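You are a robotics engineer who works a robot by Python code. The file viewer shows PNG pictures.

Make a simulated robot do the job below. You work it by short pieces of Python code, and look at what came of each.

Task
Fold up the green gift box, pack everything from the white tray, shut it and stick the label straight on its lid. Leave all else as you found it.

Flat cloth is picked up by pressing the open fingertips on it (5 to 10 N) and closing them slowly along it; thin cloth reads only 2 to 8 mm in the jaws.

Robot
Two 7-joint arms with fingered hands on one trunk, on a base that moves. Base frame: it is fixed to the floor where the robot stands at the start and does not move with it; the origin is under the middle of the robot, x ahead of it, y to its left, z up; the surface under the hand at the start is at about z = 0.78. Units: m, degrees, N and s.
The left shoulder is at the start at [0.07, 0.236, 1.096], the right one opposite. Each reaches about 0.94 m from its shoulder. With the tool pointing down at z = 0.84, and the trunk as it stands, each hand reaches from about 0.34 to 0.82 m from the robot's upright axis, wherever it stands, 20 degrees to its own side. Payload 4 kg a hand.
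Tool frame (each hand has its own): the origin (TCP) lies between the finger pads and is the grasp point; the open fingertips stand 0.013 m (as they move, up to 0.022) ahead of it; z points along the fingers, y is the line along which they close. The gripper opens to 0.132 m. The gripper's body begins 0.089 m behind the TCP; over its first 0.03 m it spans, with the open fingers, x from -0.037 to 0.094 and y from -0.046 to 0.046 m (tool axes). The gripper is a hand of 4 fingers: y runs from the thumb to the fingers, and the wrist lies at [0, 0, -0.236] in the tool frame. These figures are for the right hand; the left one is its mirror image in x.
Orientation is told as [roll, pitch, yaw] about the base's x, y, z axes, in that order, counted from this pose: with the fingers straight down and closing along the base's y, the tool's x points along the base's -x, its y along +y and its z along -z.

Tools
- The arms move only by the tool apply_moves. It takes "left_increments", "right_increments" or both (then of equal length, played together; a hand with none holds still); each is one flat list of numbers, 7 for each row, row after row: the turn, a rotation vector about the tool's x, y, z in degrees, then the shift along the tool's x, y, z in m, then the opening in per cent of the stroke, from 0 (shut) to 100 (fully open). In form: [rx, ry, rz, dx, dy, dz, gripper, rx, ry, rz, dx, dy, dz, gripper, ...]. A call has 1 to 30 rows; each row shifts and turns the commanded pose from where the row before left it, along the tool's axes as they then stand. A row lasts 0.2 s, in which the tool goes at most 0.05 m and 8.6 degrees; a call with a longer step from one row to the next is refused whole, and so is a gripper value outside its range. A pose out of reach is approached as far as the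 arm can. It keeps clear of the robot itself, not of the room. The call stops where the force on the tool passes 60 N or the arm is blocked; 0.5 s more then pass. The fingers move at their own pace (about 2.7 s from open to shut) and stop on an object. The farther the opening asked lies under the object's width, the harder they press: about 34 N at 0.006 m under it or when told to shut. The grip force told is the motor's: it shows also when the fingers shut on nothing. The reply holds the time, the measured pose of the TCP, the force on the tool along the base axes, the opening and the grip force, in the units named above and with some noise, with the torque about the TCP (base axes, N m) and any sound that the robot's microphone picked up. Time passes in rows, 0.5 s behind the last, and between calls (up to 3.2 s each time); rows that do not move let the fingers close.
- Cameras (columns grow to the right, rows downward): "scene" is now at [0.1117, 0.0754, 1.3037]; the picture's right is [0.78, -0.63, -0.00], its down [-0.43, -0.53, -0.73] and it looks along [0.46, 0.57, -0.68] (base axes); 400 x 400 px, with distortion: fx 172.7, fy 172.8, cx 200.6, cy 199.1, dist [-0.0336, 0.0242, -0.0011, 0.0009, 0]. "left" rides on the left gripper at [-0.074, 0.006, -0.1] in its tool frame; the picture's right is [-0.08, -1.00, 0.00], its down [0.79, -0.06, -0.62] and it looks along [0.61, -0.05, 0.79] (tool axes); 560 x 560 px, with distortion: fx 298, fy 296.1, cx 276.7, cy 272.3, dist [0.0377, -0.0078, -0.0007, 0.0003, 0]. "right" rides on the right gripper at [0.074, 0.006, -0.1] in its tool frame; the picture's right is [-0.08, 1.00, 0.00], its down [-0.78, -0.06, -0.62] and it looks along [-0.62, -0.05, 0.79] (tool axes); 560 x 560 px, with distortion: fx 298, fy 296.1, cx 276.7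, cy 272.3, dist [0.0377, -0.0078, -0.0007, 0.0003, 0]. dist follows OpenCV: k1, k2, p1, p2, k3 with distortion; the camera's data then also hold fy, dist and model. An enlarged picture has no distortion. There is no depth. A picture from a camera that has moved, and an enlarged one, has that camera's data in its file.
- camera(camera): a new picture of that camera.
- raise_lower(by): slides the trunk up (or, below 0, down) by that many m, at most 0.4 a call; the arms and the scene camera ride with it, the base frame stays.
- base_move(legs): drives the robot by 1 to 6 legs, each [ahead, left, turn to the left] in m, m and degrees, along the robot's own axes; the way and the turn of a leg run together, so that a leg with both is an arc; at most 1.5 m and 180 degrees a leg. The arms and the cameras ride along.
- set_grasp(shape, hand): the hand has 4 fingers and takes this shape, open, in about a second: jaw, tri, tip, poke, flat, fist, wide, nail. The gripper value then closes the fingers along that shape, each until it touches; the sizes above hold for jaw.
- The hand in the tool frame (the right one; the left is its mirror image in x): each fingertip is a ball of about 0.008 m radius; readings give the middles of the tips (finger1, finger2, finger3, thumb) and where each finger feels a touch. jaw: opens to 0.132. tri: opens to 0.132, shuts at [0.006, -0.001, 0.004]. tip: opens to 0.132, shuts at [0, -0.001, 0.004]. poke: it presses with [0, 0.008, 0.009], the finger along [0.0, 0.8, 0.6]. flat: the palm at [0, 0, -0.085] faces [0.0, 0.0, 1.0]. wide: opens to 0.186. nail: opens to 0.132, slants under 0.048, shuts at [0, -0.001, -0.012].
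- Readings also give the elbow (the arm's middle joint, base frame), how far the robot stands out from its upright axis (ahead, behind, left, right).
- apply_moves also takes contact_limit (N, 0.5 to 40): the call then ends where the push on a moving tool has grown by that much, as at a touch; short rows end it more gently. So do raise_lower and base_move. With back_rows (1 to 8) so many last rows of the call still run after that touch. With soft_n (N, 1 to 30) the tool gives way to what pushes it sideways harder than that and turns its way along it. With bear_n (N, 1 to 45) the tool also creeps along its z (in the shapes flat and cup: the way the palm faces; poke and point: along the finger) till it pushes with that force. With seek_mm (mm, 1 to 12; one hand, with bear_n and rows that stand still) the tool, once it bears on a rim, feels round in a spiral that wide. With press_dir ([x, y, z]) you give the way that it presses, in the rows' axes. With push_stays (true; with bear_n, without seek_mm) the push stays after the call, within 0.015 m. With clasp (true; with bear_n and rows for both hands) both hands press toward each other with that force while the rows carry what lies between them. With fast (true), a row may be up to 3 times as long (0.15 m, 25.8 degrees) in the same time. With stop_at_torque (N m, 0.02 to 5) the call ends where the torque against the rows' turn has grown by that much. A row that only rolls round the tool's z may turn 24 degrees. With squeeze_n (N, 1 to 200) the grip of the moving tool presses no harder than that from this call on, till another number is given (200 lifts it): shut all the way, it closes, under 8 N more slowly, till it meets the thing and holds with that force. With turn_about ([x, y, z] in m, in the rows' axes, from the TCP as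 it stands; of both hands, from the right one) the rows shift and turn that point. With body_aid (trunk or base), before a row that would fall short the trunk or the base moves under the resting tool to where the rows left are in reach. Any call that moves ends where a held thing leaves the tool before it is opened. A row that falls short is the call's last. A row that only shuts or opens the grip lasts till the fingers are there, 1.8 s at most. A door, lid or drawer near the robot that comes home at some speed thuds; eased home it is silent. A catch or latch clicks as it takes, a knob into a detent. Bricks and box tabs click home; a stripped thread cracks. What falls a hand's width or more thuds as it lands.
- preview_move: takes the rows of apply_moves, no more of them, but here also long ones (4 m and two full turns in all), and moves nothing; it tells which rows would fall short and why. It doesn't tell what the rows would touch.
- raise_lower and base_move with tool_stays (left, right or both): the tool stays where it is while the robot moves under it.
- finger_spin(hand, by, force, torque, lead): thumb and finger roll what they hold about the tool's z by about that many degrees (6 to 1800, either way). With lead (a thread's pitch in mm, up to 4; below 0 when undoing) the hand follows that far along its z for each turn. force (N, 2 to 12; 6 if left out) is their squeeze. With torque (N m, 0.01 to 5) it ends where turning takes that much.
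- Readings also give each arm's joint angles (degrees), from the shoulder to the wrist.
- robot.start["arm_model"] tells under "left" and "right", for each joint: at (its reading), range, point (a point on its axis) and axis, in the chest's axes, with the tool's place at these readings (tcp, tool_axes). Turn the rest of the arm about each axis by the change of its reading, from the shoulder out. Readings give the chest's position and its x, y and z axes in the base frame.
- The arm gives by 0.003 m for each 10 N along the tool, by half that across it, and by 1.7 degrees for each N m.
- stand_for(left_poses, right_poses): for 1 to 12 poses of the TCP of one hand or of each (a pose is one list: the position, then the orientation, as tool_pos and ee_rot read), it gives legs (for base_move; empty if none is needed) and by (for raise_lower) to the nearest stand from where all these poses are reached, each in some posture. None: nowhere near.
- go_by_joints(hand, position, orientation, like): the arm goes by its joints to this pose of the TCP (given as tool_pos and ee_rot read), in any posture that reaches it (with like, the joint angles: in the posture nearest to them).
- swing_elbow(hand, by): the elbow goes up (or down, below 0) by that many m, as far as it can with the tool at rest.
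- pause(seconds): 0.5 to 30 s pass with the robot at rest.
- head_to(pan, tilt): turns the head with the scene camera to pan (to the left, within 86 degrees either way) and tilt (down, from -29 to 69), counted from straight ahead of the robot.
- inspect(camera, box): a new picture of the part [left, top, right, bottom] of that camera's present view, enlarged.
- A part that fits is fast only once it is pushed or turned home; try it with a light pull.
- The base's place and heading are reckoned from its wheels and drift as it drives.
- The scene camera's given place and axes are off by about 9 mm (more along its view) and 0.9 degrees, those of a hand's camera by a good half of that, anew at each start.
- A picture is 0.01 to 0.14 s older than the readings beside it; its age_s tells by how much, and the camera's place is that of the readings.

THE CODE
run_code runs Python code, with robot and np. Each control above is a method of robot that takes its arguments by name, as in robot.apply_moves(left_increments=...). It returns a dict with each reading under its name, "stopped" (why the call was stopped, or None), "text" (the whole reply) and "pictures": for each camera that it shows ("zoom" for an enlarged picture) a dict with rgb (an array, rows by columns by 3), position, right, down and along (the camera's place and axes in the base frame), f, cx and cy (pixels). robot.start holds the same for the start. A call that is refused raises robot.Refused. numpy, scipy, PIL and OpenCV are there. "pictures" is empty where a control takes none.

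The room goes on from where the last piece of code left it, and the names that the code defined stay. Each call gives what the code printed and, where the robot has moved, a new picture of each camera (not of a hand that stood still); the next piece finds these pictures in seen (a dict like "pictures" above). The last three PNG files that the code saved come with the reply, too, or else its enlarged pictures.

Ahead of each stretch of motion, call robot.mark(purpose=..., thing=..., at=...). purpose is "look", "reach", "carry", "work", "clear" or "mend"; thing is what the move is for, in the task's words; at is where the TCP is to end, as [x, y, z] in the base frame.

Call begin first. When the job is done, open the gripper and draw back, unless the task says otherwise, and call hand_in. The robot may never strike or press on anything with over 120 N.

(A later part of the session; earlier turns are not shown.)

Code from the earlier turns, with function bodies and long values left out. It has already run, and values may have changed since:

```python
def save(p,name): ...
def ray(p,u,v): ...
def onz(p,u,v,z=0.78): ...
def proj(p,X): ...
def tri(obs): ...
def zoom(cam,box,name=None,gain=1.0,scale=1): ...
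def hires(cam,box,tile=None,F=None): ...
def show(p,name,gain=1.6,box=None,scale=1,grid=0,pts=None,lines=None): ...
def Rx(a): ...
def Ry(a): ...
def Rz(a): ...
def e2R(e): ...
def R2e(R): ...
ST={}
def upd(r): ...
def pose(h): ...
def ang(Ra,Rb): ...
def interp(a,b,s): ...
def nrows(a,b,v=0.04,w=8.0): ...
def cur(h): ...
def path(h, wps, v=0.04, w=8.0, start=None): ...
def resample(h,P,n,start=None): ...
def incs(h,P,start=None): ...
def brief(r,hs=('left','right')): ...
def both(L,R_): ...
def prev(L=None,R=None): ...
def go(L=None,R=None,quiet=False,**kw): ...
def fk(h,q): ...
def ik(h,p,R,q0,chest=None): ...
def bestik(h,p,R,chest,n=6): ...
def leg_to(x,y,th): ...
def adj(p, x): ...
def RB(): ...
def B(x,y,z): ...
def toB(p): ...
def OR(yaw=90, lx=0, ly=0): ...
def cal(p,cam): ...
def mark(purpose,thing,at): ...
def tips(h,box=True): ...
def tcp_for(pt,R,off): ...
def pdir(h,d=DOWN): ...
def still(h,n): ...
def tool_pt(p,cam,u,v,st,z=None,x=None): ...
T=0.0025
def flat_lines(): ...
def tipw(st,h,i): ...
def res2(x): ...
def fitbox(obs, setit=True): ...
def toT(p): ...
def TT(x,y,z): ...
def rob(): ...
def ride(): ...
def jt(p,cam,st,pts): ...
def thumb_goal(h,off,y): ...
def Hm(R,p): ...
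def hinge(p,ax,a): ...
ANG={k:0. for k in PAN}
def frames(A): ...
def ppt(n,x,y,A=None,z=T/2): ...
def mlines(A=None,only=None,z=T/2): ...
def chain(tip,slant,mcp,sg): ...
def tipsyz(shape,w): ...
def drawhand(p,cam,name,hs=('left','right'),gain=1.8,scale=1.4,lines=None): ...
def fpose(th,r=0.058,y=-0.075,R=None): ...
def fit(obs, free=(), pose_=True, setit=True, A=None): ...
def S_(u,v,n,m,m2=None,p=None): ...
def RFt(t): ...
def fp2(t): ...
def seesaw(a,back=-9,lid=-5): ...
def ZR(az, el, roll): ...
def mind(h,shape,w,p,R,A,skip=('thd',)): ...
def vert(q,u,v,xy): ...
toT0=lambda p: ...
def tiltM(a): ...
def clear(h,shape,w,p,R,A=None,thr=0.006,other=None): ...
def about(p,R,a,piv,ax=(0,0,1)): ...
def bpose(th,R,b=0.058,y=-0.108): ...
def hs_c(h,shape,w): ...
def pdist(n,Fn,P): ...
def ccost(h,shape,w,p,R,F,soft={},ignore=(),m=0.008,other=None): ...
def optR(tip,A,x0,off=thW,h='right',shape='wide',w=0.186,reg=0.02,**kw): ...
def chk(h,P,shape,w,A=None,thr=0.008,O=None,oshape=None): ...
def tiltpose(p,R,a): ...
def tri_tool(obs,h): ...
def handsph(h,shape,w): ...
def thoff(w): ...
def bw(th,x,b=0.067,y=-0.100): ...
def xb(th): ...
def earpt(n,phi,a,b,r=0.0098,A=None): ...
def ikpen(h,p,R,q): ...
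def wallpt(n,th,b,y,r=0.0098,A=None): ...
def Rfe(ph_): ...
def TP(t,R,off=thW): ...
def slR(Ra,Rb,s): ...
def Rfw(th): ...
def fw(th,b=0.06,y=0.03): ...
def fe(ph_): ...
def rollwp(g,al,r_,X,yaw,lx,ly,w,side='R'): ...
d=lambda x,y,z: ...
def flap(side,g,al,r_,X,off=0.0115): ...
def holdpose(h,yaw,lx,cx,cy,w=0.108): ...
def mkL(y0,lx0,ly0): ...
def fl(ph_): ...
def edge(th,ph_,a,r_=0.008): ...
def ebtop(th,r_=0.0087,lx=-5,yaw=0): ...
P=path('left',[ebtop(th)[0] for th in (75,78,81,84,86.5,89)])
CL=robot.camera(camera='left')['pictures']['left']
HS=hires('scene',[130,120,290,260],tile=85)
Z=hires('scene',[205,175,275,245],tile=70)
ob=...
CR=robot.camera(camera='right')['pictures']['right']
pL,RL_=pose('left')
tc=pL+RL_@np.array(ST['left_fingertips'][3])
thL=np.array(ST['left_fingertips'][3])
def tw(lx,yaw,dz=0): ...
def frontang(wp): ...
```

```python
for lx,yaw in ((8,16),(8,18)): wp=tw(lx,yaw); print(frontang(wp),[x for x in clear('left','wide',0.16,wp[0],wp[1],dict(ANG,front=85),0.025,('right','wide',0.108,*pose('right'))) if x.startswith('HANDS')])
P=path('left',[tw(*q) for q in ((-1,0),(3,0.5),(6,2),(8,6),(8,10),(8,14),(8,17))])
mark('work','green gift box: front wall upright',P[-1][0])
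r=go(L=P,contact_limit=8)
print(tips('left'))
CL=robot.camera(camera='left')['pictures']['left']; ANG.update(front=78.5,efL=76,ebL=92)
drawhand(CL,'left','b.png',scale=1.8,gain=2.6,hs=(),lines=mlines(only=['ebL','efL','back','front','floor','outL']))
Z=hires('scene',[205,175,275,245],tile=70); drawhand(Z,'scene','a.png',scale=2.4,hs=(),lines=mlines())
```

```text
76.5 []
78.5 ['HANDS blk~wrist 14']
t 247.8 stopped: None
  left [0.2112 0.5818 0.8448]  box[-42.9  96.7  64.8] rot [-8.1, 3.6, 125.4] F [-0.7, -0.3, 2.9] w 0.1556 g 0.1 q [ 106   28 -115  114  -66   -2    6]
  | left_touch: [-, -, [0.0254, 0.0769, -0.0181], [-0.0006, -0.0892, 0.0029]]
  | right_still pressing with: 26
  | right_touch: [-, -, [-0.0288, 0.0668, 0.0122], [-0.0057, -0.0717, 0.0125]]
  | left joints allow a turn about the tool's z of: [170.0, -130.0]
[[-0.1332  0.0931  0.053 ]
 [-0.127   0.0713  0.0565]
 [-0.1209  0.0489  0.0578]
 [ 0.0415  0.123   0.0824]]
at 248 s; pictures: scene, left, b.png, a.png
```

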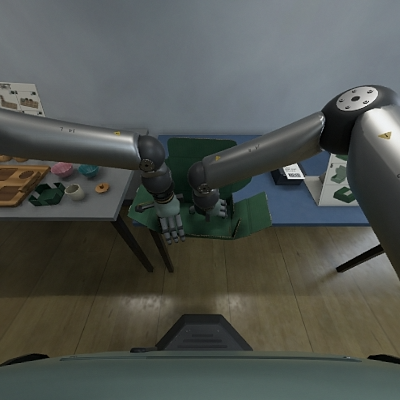

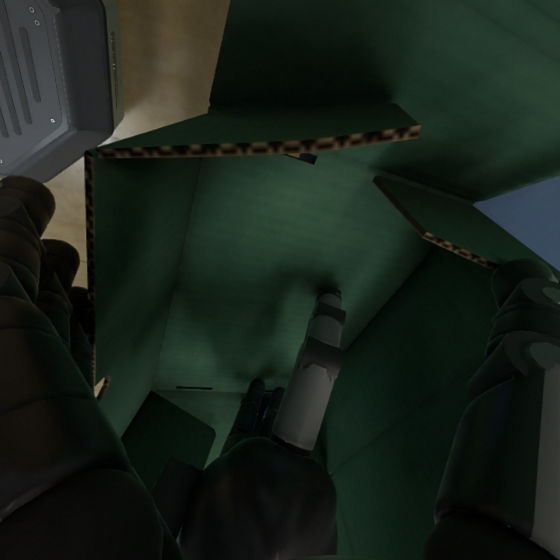

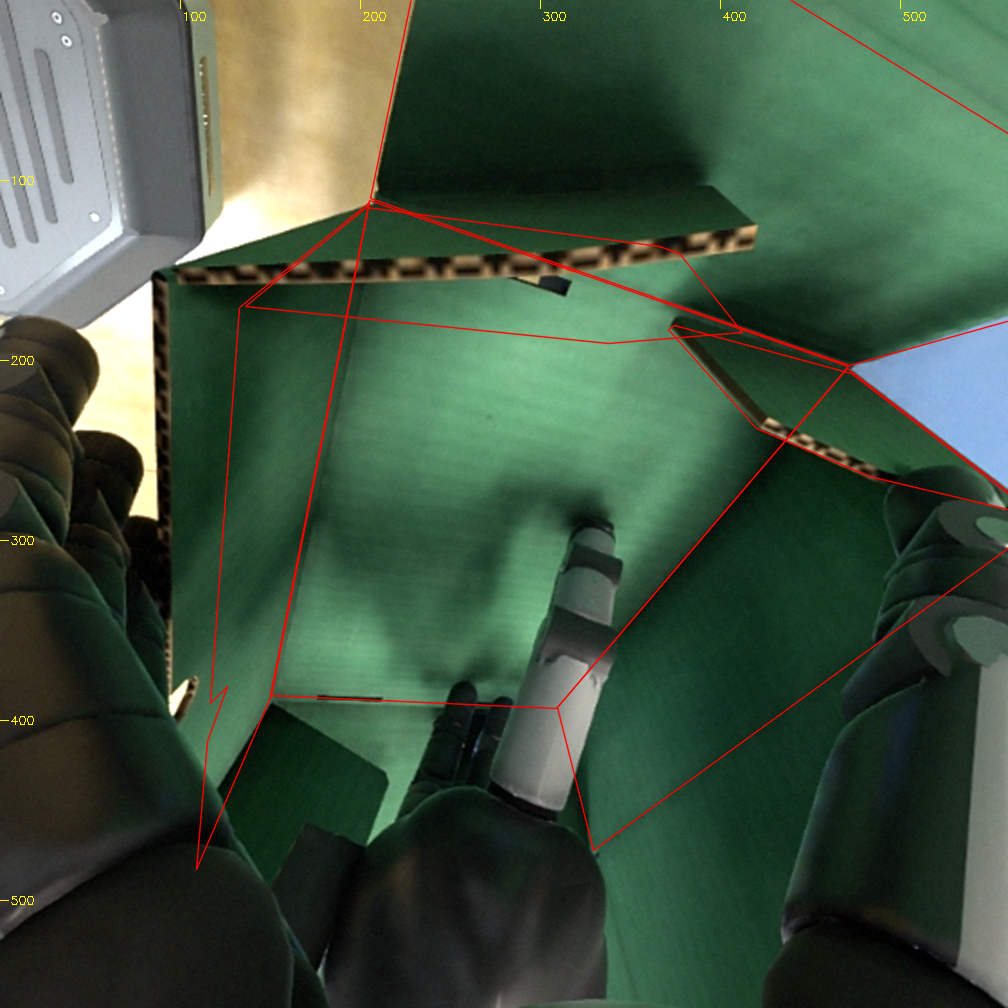

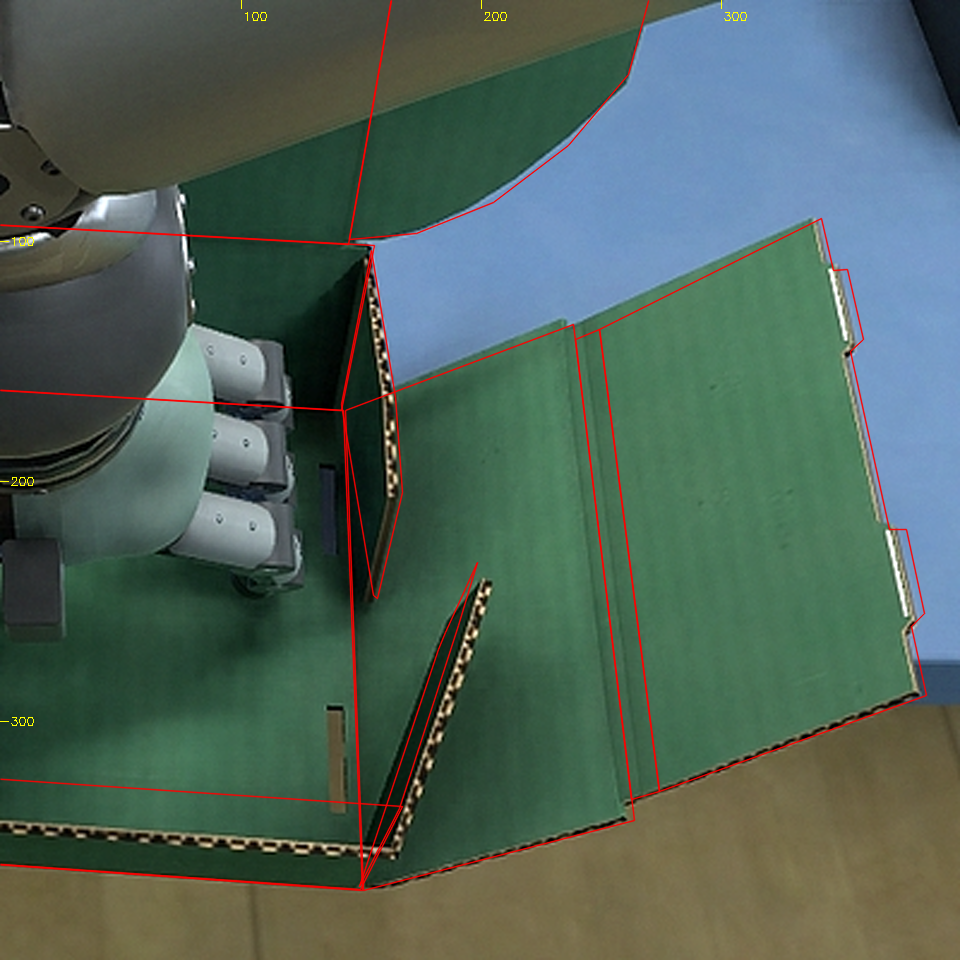

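```python
ANG['front']=70.5
HS=hires('scene',[125,130,245,250],tile=70); drawhand(HS,'scene','a.png',scale=1.3,hs=('left','right'),lines=[])
for lx,yaw in ((8,22),(8,25),(8,27)): wp=tw(lx,yaw); print([x for x in clear('left','wide',0.16,wp[0],wp[1],ANG,0.025,('right','wide',0.108,*pose('right'))) if x.startswith('HANDS')], np.round(toB(wp[0]+wp[1]@np.array([0.0254,0.0769,-0.0181]))*1000,1))
print(np.round(toB(pose('left')[0]+pose('left')[1]@np.array([0.0254,0.0769,-0.0181]))*1000,1))
```

```text
['HANDS blk~wrist 8'] [-103.4   36.9   72.2]
['HANDS blk~wrist 4'] [-98.8  29.5  72.2]
['HANDS blk~wrist 3'] [-95.5  24.7  72.2]
[-111.2   50.4   73.5]
at 248 s; pictures: a.png
```

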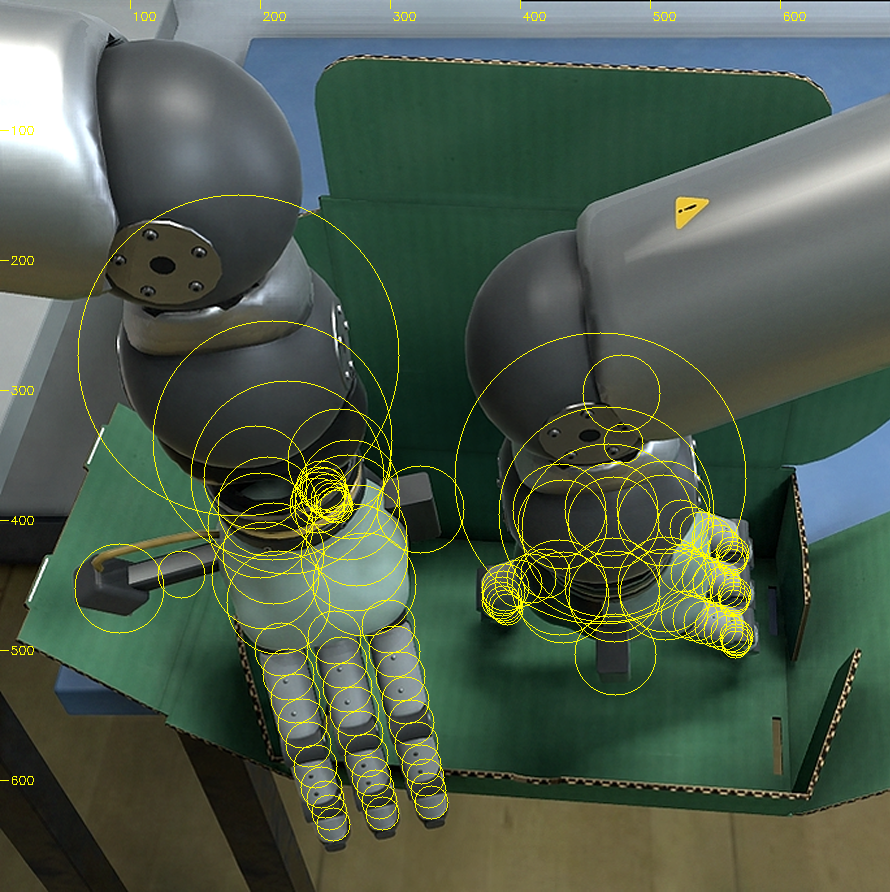

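```python
P=path('left',[tw(*q) for q in ((8,21),(8,25))])
mark('work','green gift box: front wall upright',P[-1][0])
r=go(L=P,contact_limit=8)
print(tips('left'))
ANG['front']=79
Z=hires('scene',[205,175,275,245],tile=70); drawhand(Z,'scene','a.png',scale=2.4,hs=(),lines=mlines())
```

```text
t 248.9 stopped: None
  left [0.2201 0.5722 0.8443]  box[-37.6  84.7  64.3] rot [-8.1, 4.0, 133.2] F [-1.6, 0.2, 3.4] w 0.1617 g 0.1 q [ 105   25 -114  112  -67   -2   15]
  | left_touch: [-, -, [0.0264, 0.0756, -0.0224], [0.0003, -0.089, 0.0022]]
  | right_still pressing with: 26
  | right_touch: [-, -, [-0.0276, 0.0668, 0.0126], [-0.0057, -0.0715, 0.0128]]
  | left joints allow a turn about the tool's z of: [180.0, -120.0]
[[-0.1265  0.0688  0.0524]
 [-0.1175  0.0481  0.056 ]
 [-0.1081  0.0273  0.0568]
 [ 0.0414  0.1213  0.0829]]
at 249 s; pictures: scene, left, a.png
```

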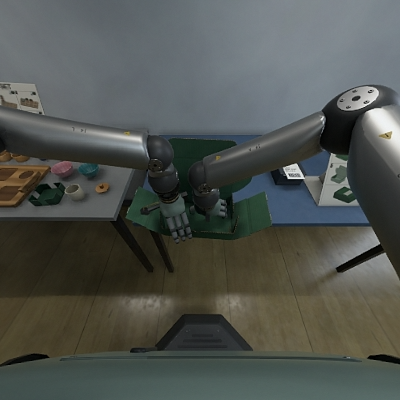

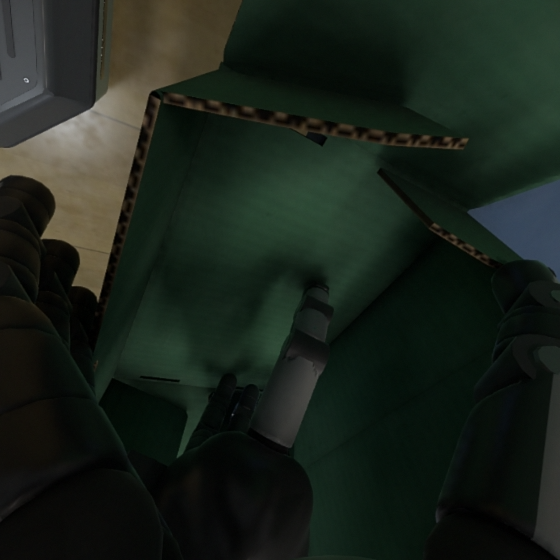

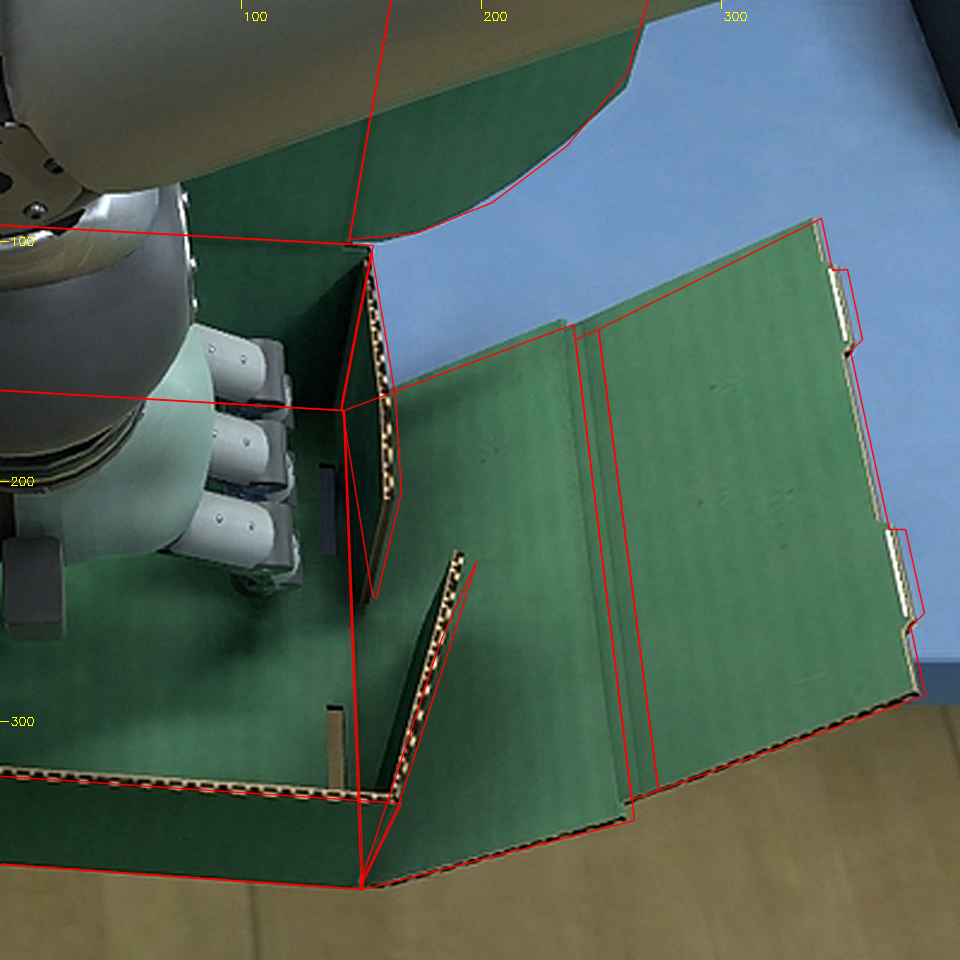

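```python
def tws(lx,yaw,sh): p_,R_,g_,n_=tw(lx,yaw); return (p_+d(*sh),R_,g_,n_)
P=path('left',[tws(8,28,(-0.0012,0.0005,-0.0006)),tws(8,30.5,(-0.0025,0.001,-0.0014))])
mark('work','green gift box: front and back walls upright',P[-1][0])
r=go(L=P,contact_limit=8)
r=go(L=still('left',3),bear_n=14,push_stays=True,press_dir=pdir('left'))
print(tips('left'))
ANG.update(front=85,back=91,efR=81,ebR=89)
Z=hires('scene',[205,175,275,245],tile=70); drawhand(Z,'scene','a.png',scale=2.4,hs=(),lines=mlines())
CL=robot.camera(camera='left')['pictures']['left']
drawhand(CL,'left','b.png',scale=1.8,gain=2.6,hs=(),lines=mlines(only=['ebL','efL','back','front','floor','outL']))
```

```text
t 249.9 stopped: None
  left [0.2226 0.5668 0.8426]  box[-37.   78.8  62.6] rot [-8.7, 3.8, 138.9] F [-2.2, 0.7, 4.4] w 0.1589 g 5.4 q [ 105   23 -114  111  -68   -3   22]
  | left_touch: [-, -, [0.0264, 0.0747, -0.0259], [-0.0005, -0.0888, 0.0026]]
  | right_still pressing with: 26
  | right_touch: [-, -, [-0.0278, 0.0666, 0.0129], [-0.0055, -0.0708, 0.0128]]
  | left joints allow a turn about the tool's z of: [180.0, -110.0]
t 251.1 stopped: None
  left [0.2231 0.5664 0.839 ]  box[-36.6  78.3  59. ] rot [-8.8, 3.6, 139.0] F [-4.1, -2.1, 10.3] w 0.1565 g 1.4 q [ 105   23 -114  111  -68   -4   22]
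  | left_mean force: [-4.94, -0.88, 8.68]
  | left_still pressing with: 14
  | left_touch: [-, -, [0.0265, 0.0736, -0.0291], [0.0006, -0.0913, 0.0]]
  | right_mean force: [0.94, -2.17, 24.34]
  | right_still pressing with: 26
  | right_touch: [-, -, [-0.0286, 0.0658, 0.0126], [-0.0058, -0.0708, 0.0121]]
  | left joints allow a turn about the tool's z of: [180.0, -110.0]
[[-0.1184  0.0565  0.0452]
 [-0.1097  0.0349  0.0471]
 [-0.1007  0.013   0.0507]
 [ 0.0404  0.1238  0.0792]]
at 251 s; pictures: scene, left, a.png, b.png
```

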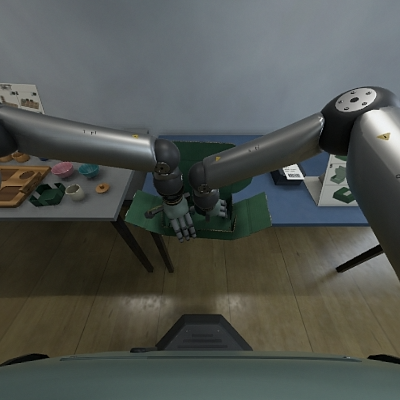

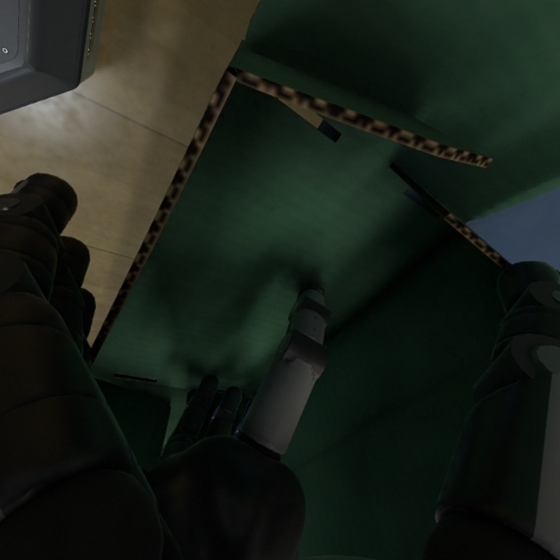

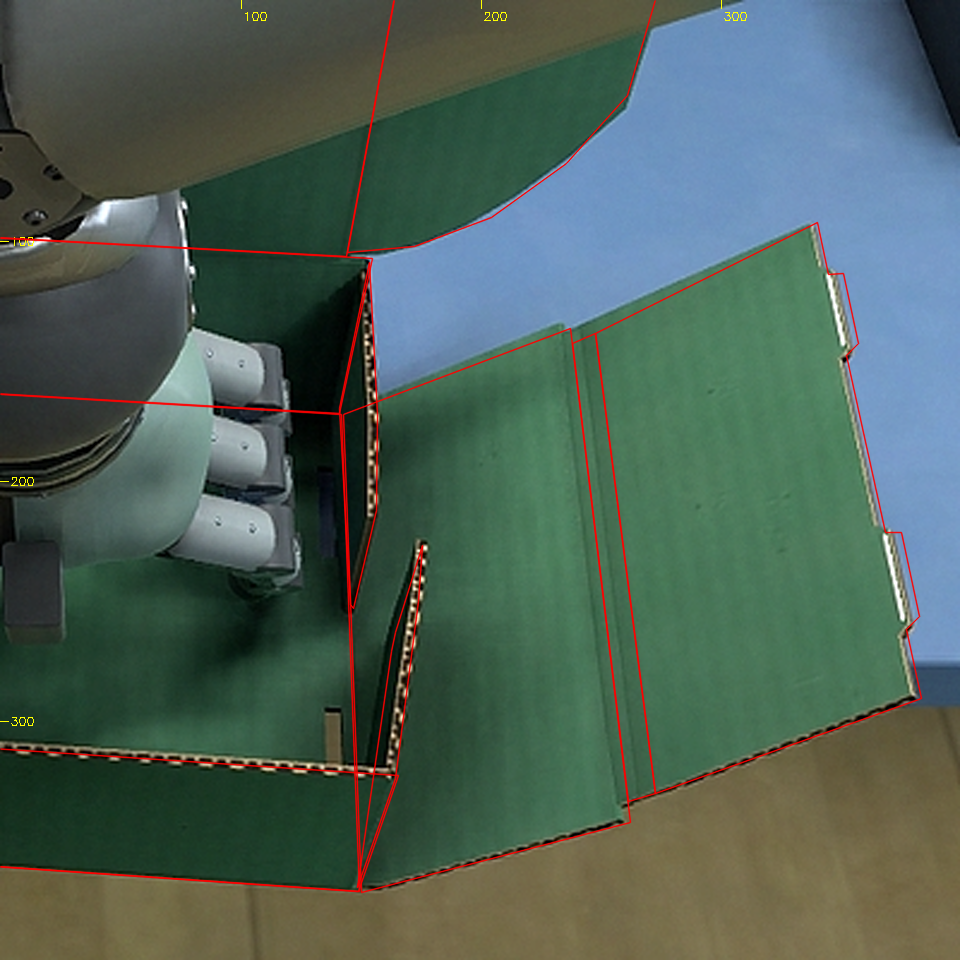

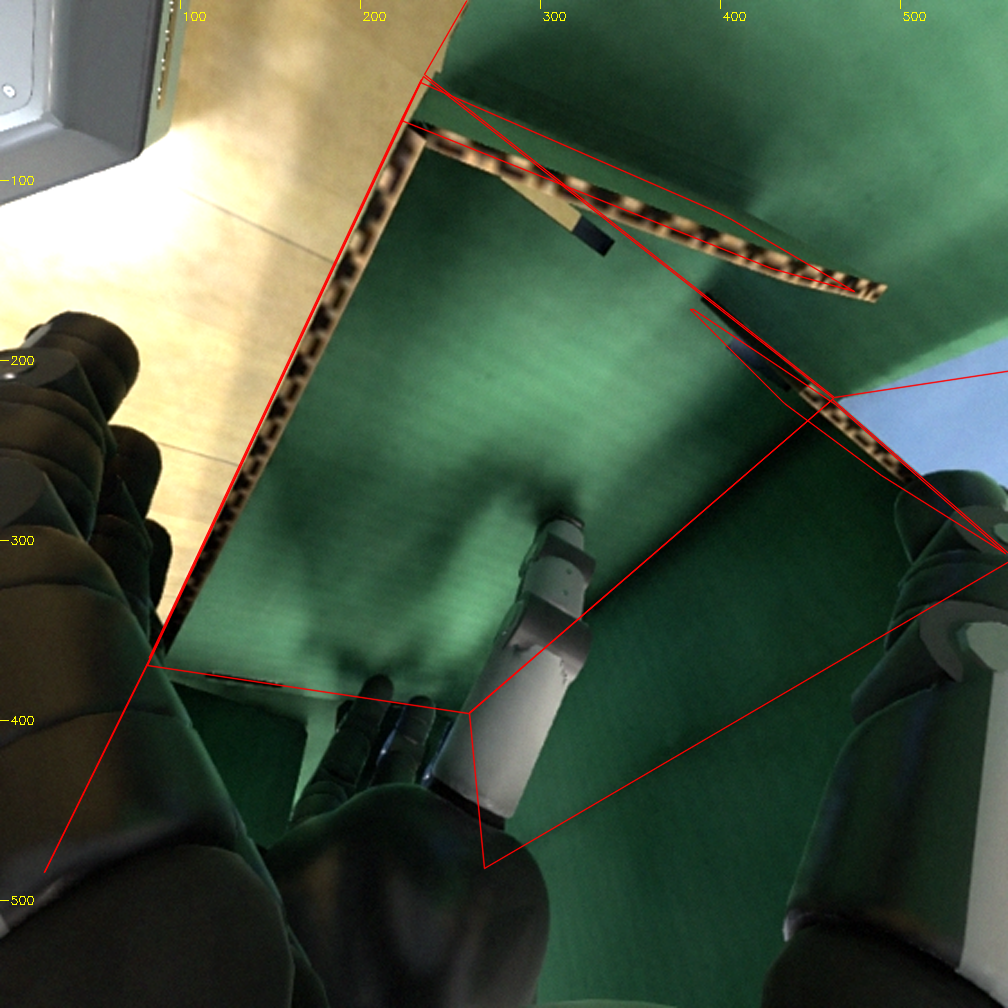

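```python
ANG.update(front=85.5,back=91,efR=81,ebR=89.5,efL=80,ebL=90,outR=38,spR=3,inR=5,outL=36,lid=-1)
W0=0.056; G0=W0/0.186*100; tho=thoff(W0); print(tho,tipsyz('wide',W0))
pr,Rr,gr=cur('right'); cz=np.array([0,0,0.006])
Rs=OR(180,15,34)
tipR=ppt('inR',0,-0.285); print('flap tip',tipR)
PA=path('right',[(pr+d(-0.002,-0.002,0.04),Rr,58,1),(pr+d(-0.004,-0.008,0.09),Rr,56,2),(B(0.0,-0.16,0.135),slR(Rr,Rs,.4),42,3),(TP(B(-0.003,-0.262,0.135),Rs,tho),Rs,G0,3),(TP(B(-0.003,-0.270,0.112),Rs,tho),Rs,G0,1),(TP(B(-0.003,-0.266,0.094),Rs,tho),Rs,G0,1)])
chk('right',PA,'wide',lambda i,b:b[2]/100*0.186,thr=0.010,O=[cur('left')],oshape=('left','wide',0.158))
RL2=[(40,8,.069,-.003,180,15,34,W0),(50,8,.067,-.003,180,15,34,W0),(61,8,.064,-.003,180,15,33,W0),(72,8,.061,-.003,180,15,32,W0),(82,9,.059,-.003,180,15,31,W0),(89,14,.057,-.003,180,15,30,W0),(90,28,.056,-.003,180,15,29,W0),(90,42,.055,-.003,180,15,28,W0),(90,56,.055,-.003,180,15,27,W0),(90,68,.055,-.003,180,15,26,W0),(90,80,.055,-.003,180,15,25,W0),(90,92,.055,-.003,180,15,23,W0),(90,104,.055,-.003,180,15,19,W0),(90,116,.055,-.003,180,15,17,W0)]
for q in RL2:
    wp,Ax,t=rollwp(*q); f_=tipsyz('wide',q[-1])[0]; Ax.update(efR=max(81,min(q[0],90)))
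    print(q[:2],np.round(toB(t)*1000),'fing',np.round(toB(wp[0]+wp[1]@np.array([0,f_[0],f_[1]]))*1000),clear('right','wide',q[-1],wp[0],wp[1],Ax,0.008,('left','wide',0.158,*pose('left'))),[x for x in clear('left','wide',0.158,*pose('left'),Ax,0.012) if 'R~' in x])
PB=path('right',[rollwp(*q)[0] for q in RL2],start=PA[-1]); print(len(PA),len(PB)); prev(None,[(p+cz,R,g) for p,R,g in PA+PB]);
```

```text
[0, -0.038, np.float64(0.004)] ((0.036000000000000004, np.float64(0.005)), (-0.038, np.float64(0.004)), np.float64(23.666666666666664), np.float64(23.333333333333332))
flap tip [ 0.     -0.2439  0.108 ]
right 0 ['HANDS wrist~wrist -11']
right 1 ['HANDS wrist~wrist -8']
right 2 ['HANDS wrist~wrist -0']
right 6 ['inR~f3d -6']
(40, 8) [  -3. -246.  100.] fing [   8. -307.   60.] ['inR~thd -2'] []
(50, 8) [  -3. -226.  118.] fing [   8. -287.   78.] ['inR~thd -1'] []
(61, 8) [  -3. -201.  133.] fing [   8. -263.   93.] ['inR~thd -0'] []
(72, 8) [  -3. -174.  142.] fing [   7. -236.  103.] ['inR~thd 1'] []
(82, 9) [  -3. -148.  147.] fing [   7. -211.  109.] ['inR~thd 2'] []
(89, 14) [  -3. -125.  147.] fing [   7. -188.  110.] ['inR~thd 2'] []
(90, 28) [  -3. -108.  143.] fing [   7. -172.  108.] ['inR~thd 2'] []
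(90, 42) [ -3. -94. 137.] fing [   6. -159.  103.] ['inR~thd 2'] []
(90, 56) [ -3. -82. 129.] fing [   6. -148.   95.] ['inR~thd 2'] []
(90, 68) [ -3. -74. 119.] fing [   6. -140.   87.] ['outR~f3d 6', 'spR~f3d 6', 'inR~thd 2'] []
(90, 80) [ -3. -68. 109.] fing [   5. -134.   77.] ['efR~f3d 2', 'ebR~f1d 8', 'outR~f2d 0', 'spR~f1d 1', 'inR~thd 2'] []
(90, 92) [ -3. -63.  97.] fing [   5. -131.   68.] ['efR~f3d -1', 'ebR~f1d -1', 'outR~f2d -3', 'spR~f1d 1', 'inR~thd 2'] []
(90, 104) [ -3. -62.  84.] fing [   3. -132.   60.] ['efR~f3d -1', 'ebR~f1d -1', 'outR~f3d -2', 'spR~f1d 7', 'inR~thd 2'] []
(90, 116) [ -3. -63.  72.] fing [   3. -133.   50.] ['efR~f3d 1', 'ebR~f1d 1', 'outR~f2d -0', 'inR~thd 2'] []
11 14
every row is in reach
right fingertips at the last pose, as now bent (base frame): [[0.358, 0.362, 0.826], [0.337, 0.355, 0.819], [0.316, 0.347, 0.814], [0.289, 0.465, 0.855]]
at 251 s; pictures: scene
```

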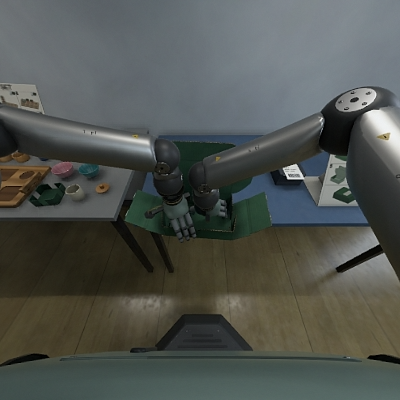

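```python
W0=0.06; G0=W0/0.186*100; tho=thoff(W0)
Rt=lambda a:RB()@Rx(a)@RB().T@Rr
PA=path('right',[(pr+d(-0.002,0.001,0.035),Rt(5),58,1),(pr+d(-0.004,-0.002,0.075),Rt(11),57,1),(pr+d(-0.006,-0.015,0.112),Rt(16),54,1),(B(0.0,-0.16,0.155),slR(Rr,Rs,.7),42,3),(TP(B(-0.003,-0.245,0.16),Rs,tho),Rs,G0,3),(TP(B(-0.003,-0.272,0.125),Rs,tho),Rs,G0,1),(TP(B(-0.003,-0.268,0.096),Rs,tho),Rs,G0,2)])
chk('right',PA,'wide',lambda i,b:b[2]/100*0.186,thr=0.010,O=[cur('left')],oshape=('left','wide',0.158))
print([ (n,round(r_,3)) for n,_,r_ in zip(*handsph('right','wide',0.1)) if n=='wrist'])
mark('reach','green gift box: right side wall',PA[-1][0])
r=go(R=[(p+cz,R,g) for p,R,g in PA])
print(ST['right_fingertips'],tips('right'),ST['left_force'])
Z=hires('scene',[205,165,285,245],tile=80); drawhand(Z,'scene','a.png',scale=2.4,hs=(),lines=mlines())
```

```text
right 0 ['HANDS wrist~wrist 6']
right 1 ['HANDS thp~blk 12']
right 6 ['inR~f3d 5']
[('wrist', np.float64(0.038)), ('wrist', np.float64(0.045)), ('wrist', np.float64(0.055))]
t 254.6 stopped: None
  right [0.382  0.2162 0.857 ]  box[   0.5 -304.5   77. ] rot [-33.1, 14.7, -160.9] F [0.2, -0.5, 0.3] w 0.0593 g 0.1 q [ 108   76 -124  112  -42   16 -143]
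  | left_still pressing with: 14
  | left_touch: [-, -, [0.0278, 0.0654, -0.0362], [-0.0003, -0.0951, -0.0017]]
  | right joints allow a turn about the tool's z of: [310.0, -30.0]
[[0.0229, 0.0385, 0.0057], [0.0001, 0.0376, 0.0045], [-0.0231, 0.0381, 0.0052], [0.0002, -0.0391, 0.0042]] [[ 0.0293 -0.3335  0.0579]
 [ 0.0069 -0.3335  0.0535]
 [-0.0154 -0.3336  0.0468]
 [-0.004  -0.2695  0.0943]] [-0.5, -1.7, 13.4]
at 255 s; pictures: scene, right, left, a.png
```

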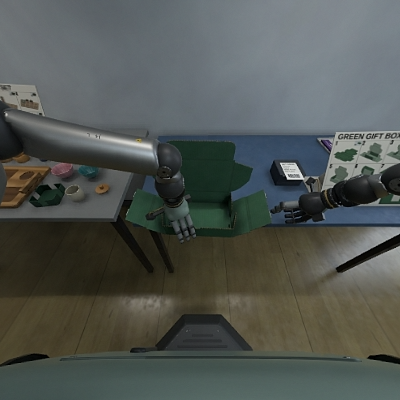

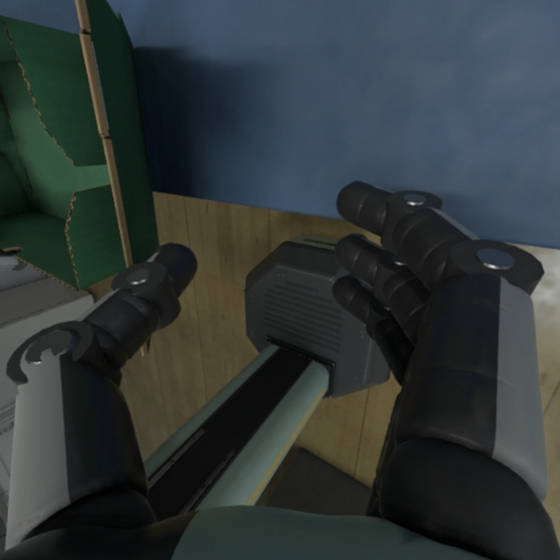

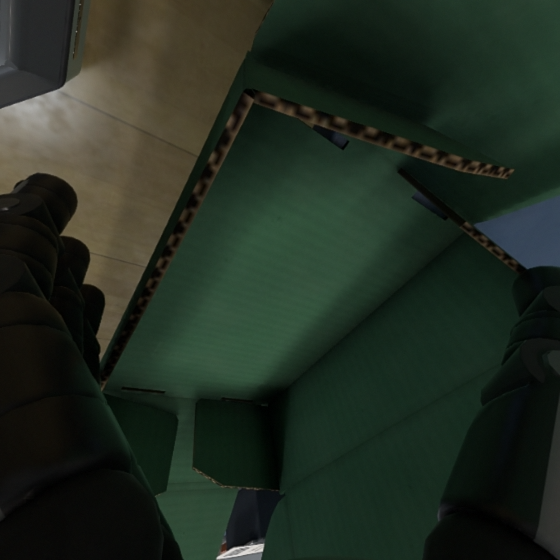

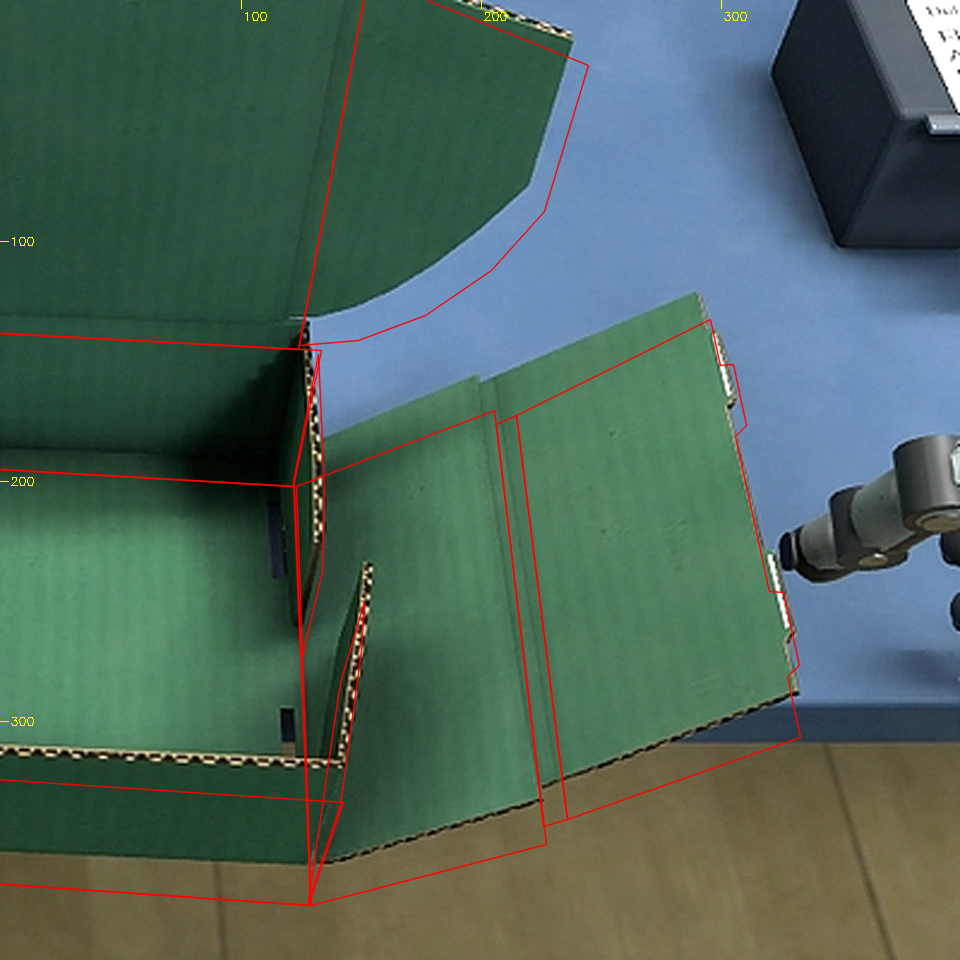

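```python
print(toT(np.array(ST['right_elbow'])),tips('left'),ST['left_fingertips'],ST['left_width'],ST['left_grasp_force'])
k=2.4; CL=seen['left']
ob=[S_(698,293,'inR',(0.0775,-0.285,T),p=Z),S_(797,692,'inR',(-0.0775,-0.285,T),p=Z),S_(479,376,'outR',(0.0836,-0.2037),p=Z),S_(541,800,'outR',(-0.0836,-0.2037),p=Z),S_(307,321,'ebR',(0.158,-0.123,T/2),p=Z),S_(317,541,'ebR',(0.142,-0.201,T/2),p=Z),S_(368,564,'efR',(-0.142,-0.201,T/2),p=Z),S_(343,764,'front',(-0.16,-0.1235,T/2),p=Z),S_(316,864,'floor',(-0.0836,-0.124,0),p=Z),S_(572,36,'wingR',(0.289,-0.183,T/2),p=Z),
(CL,'left',(250,93),'front',(-0.16,0.1235,T/2)),(CL,'left',(513,175),'efL',(-0.142,0.201,T/2)),(CL,'left',(461,224),'ebL',(0.142,0.201,T/2)),(CL,'left',(248,53),'floor',(-0.0836,0.124))]
fit(ob,free=['front','back','ebR','efR','outR','spR','efL','ebL','lid'])
HS=hires('scene',[115,130,290,250],tile=90); drawhand(HS,'scene','a.png',scale=1.3,hs=(),lines=mlines())
drawhand(CL,'left','b.png',scale=1.8,gain=2.6,hs=(),lines=mlines(only=['ebL','efL','back','front','floor','outL','ebR','efR']))
```

```text
[-0.335  -0.8512  0.4176] [[-0.115   0.0557  0.0361]
 [-0.1052  0.0344  0.038 ]
 [-0.0944  0.0152  0.0402]
 [ 0.0445  0.1258  0.078 ]] [[-0.0231, 0.0826, -0.0003], [0.0003, 0.0849, -0.0011], [0.0224, 0.0851, -0.002], [-0.0001, -0.0949, -0.0086]] 0.1584 0.4
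moved [12.6  1.4] turned 1.1 table [  31. -274.] -3.1 {'front': 83.5, 'back': 92.2, 'ebR': 88.9, 'efR': 78.9, 'outR': 36.1, 'spR': 1.3, 'efL': 75.4, 'ebL': 89.3, 'lid': -1.2} res [1.4, 0.2, 1.1, 0.9, 1.0, 0.7, 0.1, 0.5, 2.7, 0.1, 1.1, 1.9, 0.0, 0.8]
at 255 s; pictures: a.png, b.png
```

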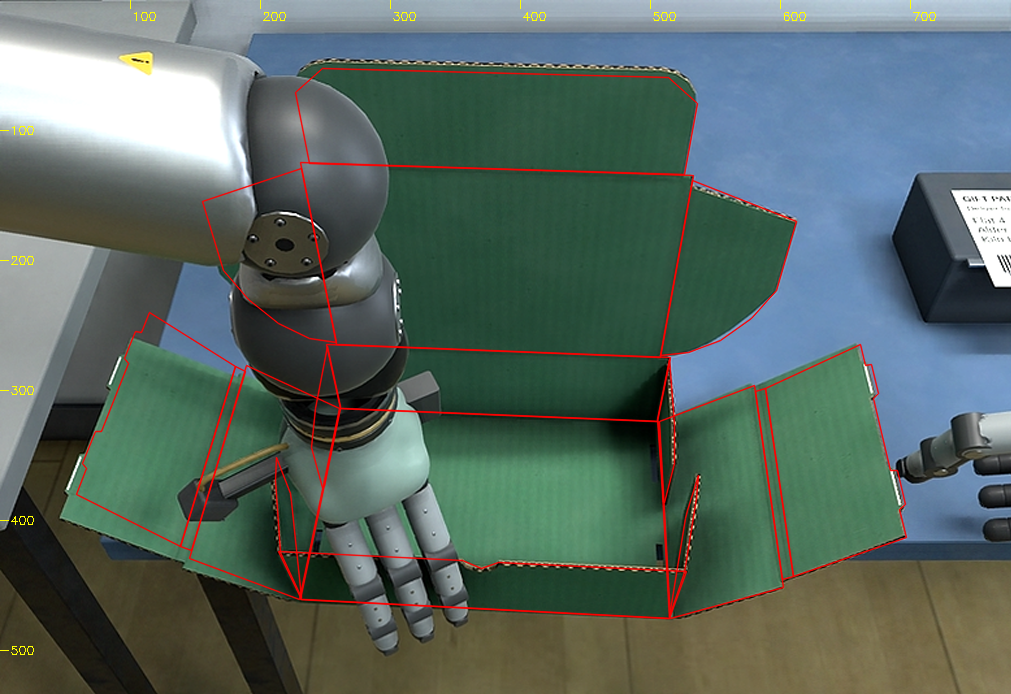

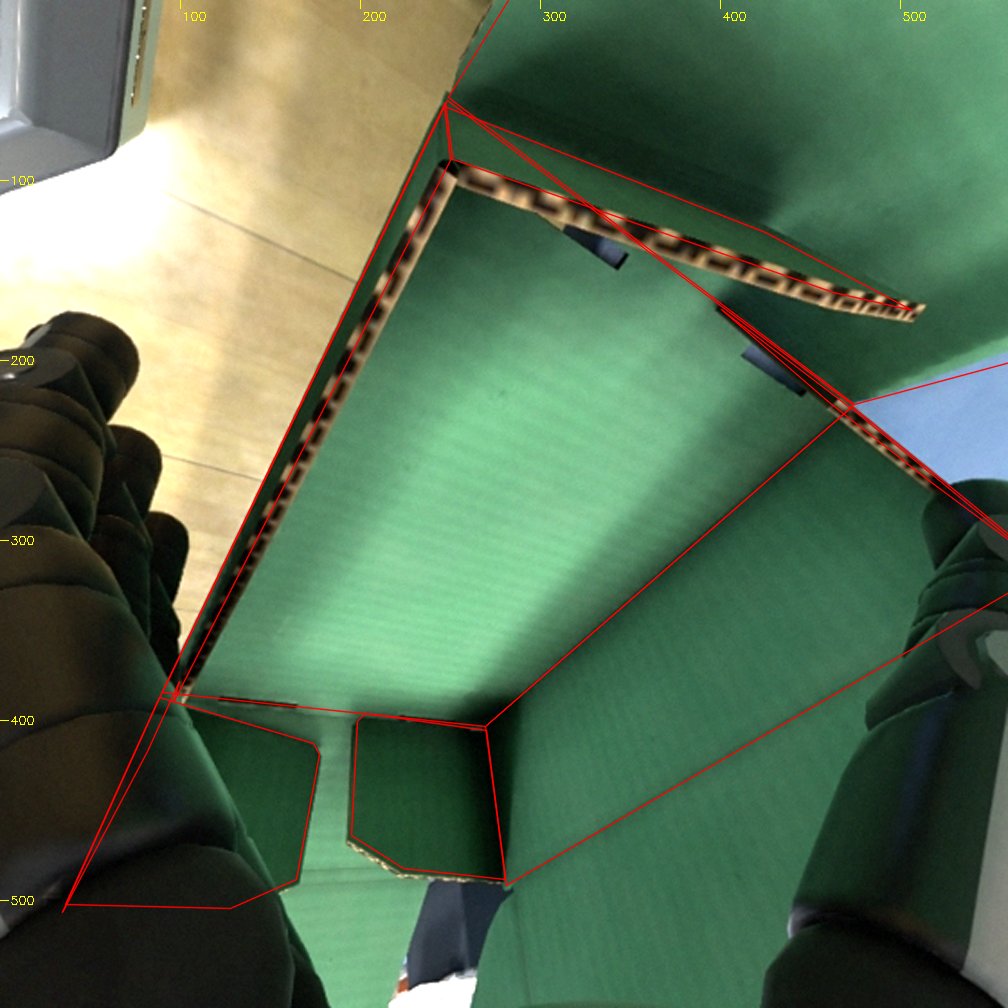

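```python
ANG.update(outL=28,spL=4,inL=5)
RL2=[(37,6,.069,-.006,180,15,34,W0),(44,6,.068,-.005,180,15,34,W0),(52,6,.067,-.004,180,15,34,W0),(61,7,.064,-.003,180,15,33,W0),(71,8,.061,-.003,180,15,32,W0),(80,9,.059,-.003,180,15,31,W0),(86,11,.058,-.003,180,15,30,W0),(89,16,.057,-.003,180,15,30,W0)]
P=path('right',[rollwp(*q)[0] for q in RL2])
mark('work','green gift box: right side wall',P[-1][0])
r=go(R=P)
print(tips('right'),tips('left'),ST['left_force'],ST['left_fingertips'][3])
Ax=rollwp(*RL2[-1])[1]; Ax.update(efR=89)
HS=hires('scene',[115,130,290,250],tile=90); drawhand(HS,'scene','a.png',scale=1.3,hs=(),lines=mlines(Ax))
```

```text
t 256.7 stopped: None
  right [0.3485 0.36   0.9105]  box[  -0.4 -159.   130.5] rot [-30.2, 14.9, -159.9] F [0.7, -2.0, -0.7] w 0.0583 g 0.0 q [ 108   57 -114  117  -44    6 -120]
  | left_still pressing with: 14
  | left_touch: [-, -, [0.027, 0.0658, -0.0365], [0.0005, -0.0949, -0.003]]
  | right_touch: [-, -, -, [-0.0064, -0.042, 0.0127]]
  | right joints allow a turn about the tool's z of: [290.0, -50.0]
[[ 0.0281 -0.1894  0.1129]
 [ 0.0057 -0.1892  0.1085]
 [-0.0165 -0.1894  0.1017]
 [-0.005  -0.1249  0.146 ]] [[-0.1264  0.0563  0.0354]
 [-0.1171  0.0348  0.0373]
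 [-0.1067  0.0154  0.0396]
 [ 0.0357  0.124   0.0796]] [-2.3, 0.3, 13.8] [0.0001, -0.0968, -0.0102]
at 257 s; pictures: scene, right, a.png
```

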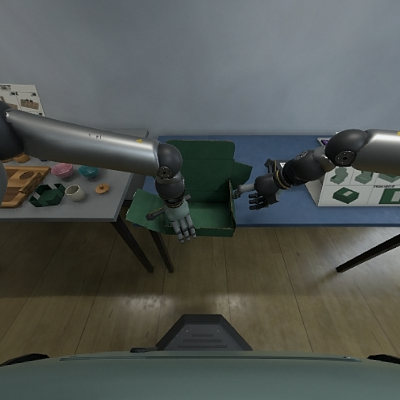

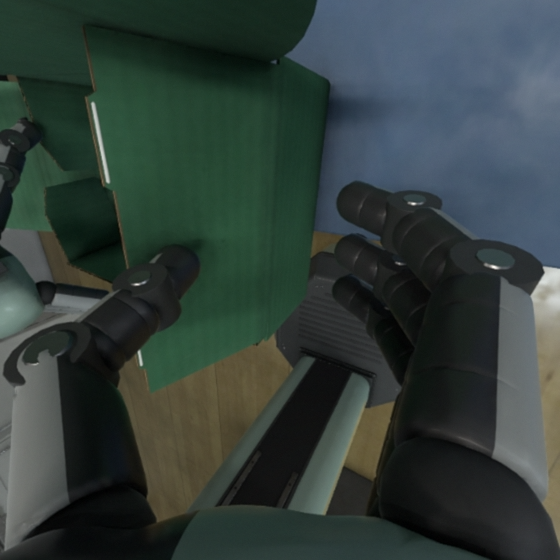

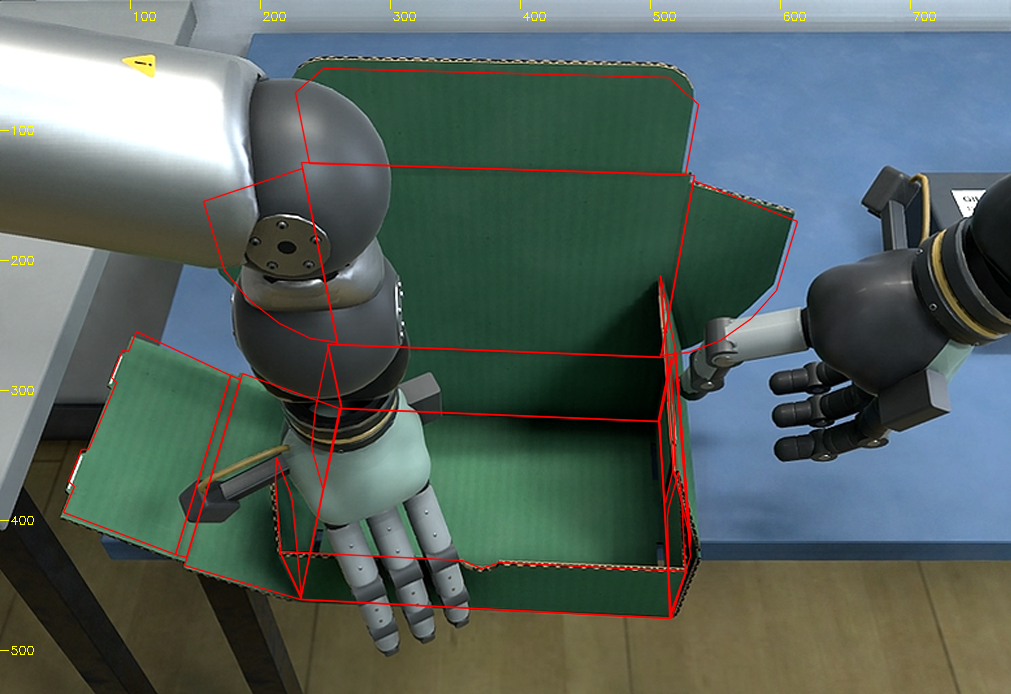

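```python
RL3=[(88.5,28,.056,-.003,180,15,29,W0),(88.5,41,.055,-.003,180,15,28,W0),(88.5,54,.055,-.003,180,15,27,W0),(88.5,67,.055,-.003,180,15,26,W0),(88.5,79,.055,-.003,180,15,25,W0)]
P=path('right',[rollwp(*q)[0] for q in RL3])
mark('work','green gift box: right side wall',P[-1][0])
r=go(R=P)
print(tips('right'),tips('left'),ST['left_force'],ST['left_fingertips'][3])
ANG.update(efR=89,ebR=90); Ax=rollwp(*RL3[-1])[1]
HS=hires('scene',[115,130,290,250],tile=90); drawhand(HS,'scene','a.png',scale=1.3,hs=(),lines=mlines(Ax))
CL=robot.camera(camera='left')['pictures']['left']; show(CL,'b.png',2.8,scale=1.6)
```

```text
t 258.2 stopped: None
  right [0.332  0.4085 0.8786]  box[   0.7 -107.8   98.6] rot [-24.9, 15.0, -160.3] F [0.3, -1.7, 1.9] w 0.0618 g 0.0 q [ 105   45 -115  116  -44   -2 -111]
  | left_still pressing with: 14
  | left_touch: [-, -, [0.0269, 0.0646, -0.0374], [-0.0006, -0.0964, -0.003]]
  | right_touch: [-, -, -, [-0.0051, -0.047, 0.0138]]
  | right joints allow a turn about the tool's z of: [290.0, -70.0]
[[ 0.0282 -0.1405  0.0839]
 [ 0.0058 -0.14    0.0794]
 [-0.0164 -0.1401  0.0726]
 [-0.0023 -0.0688  0.1131]] [[-0.126   0.0568  0.0352]
 [-0.1167  0.0353  0.0371]
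 [-0.1063  0.0159  0.0394]
 [ 0.0362  0.1242  0.0794]] [-1.5, 0.2, 14.0] [0.0001, -0.0968, -0.0102]
at 258 s; pictures: scene, right, a.png, b.png
```

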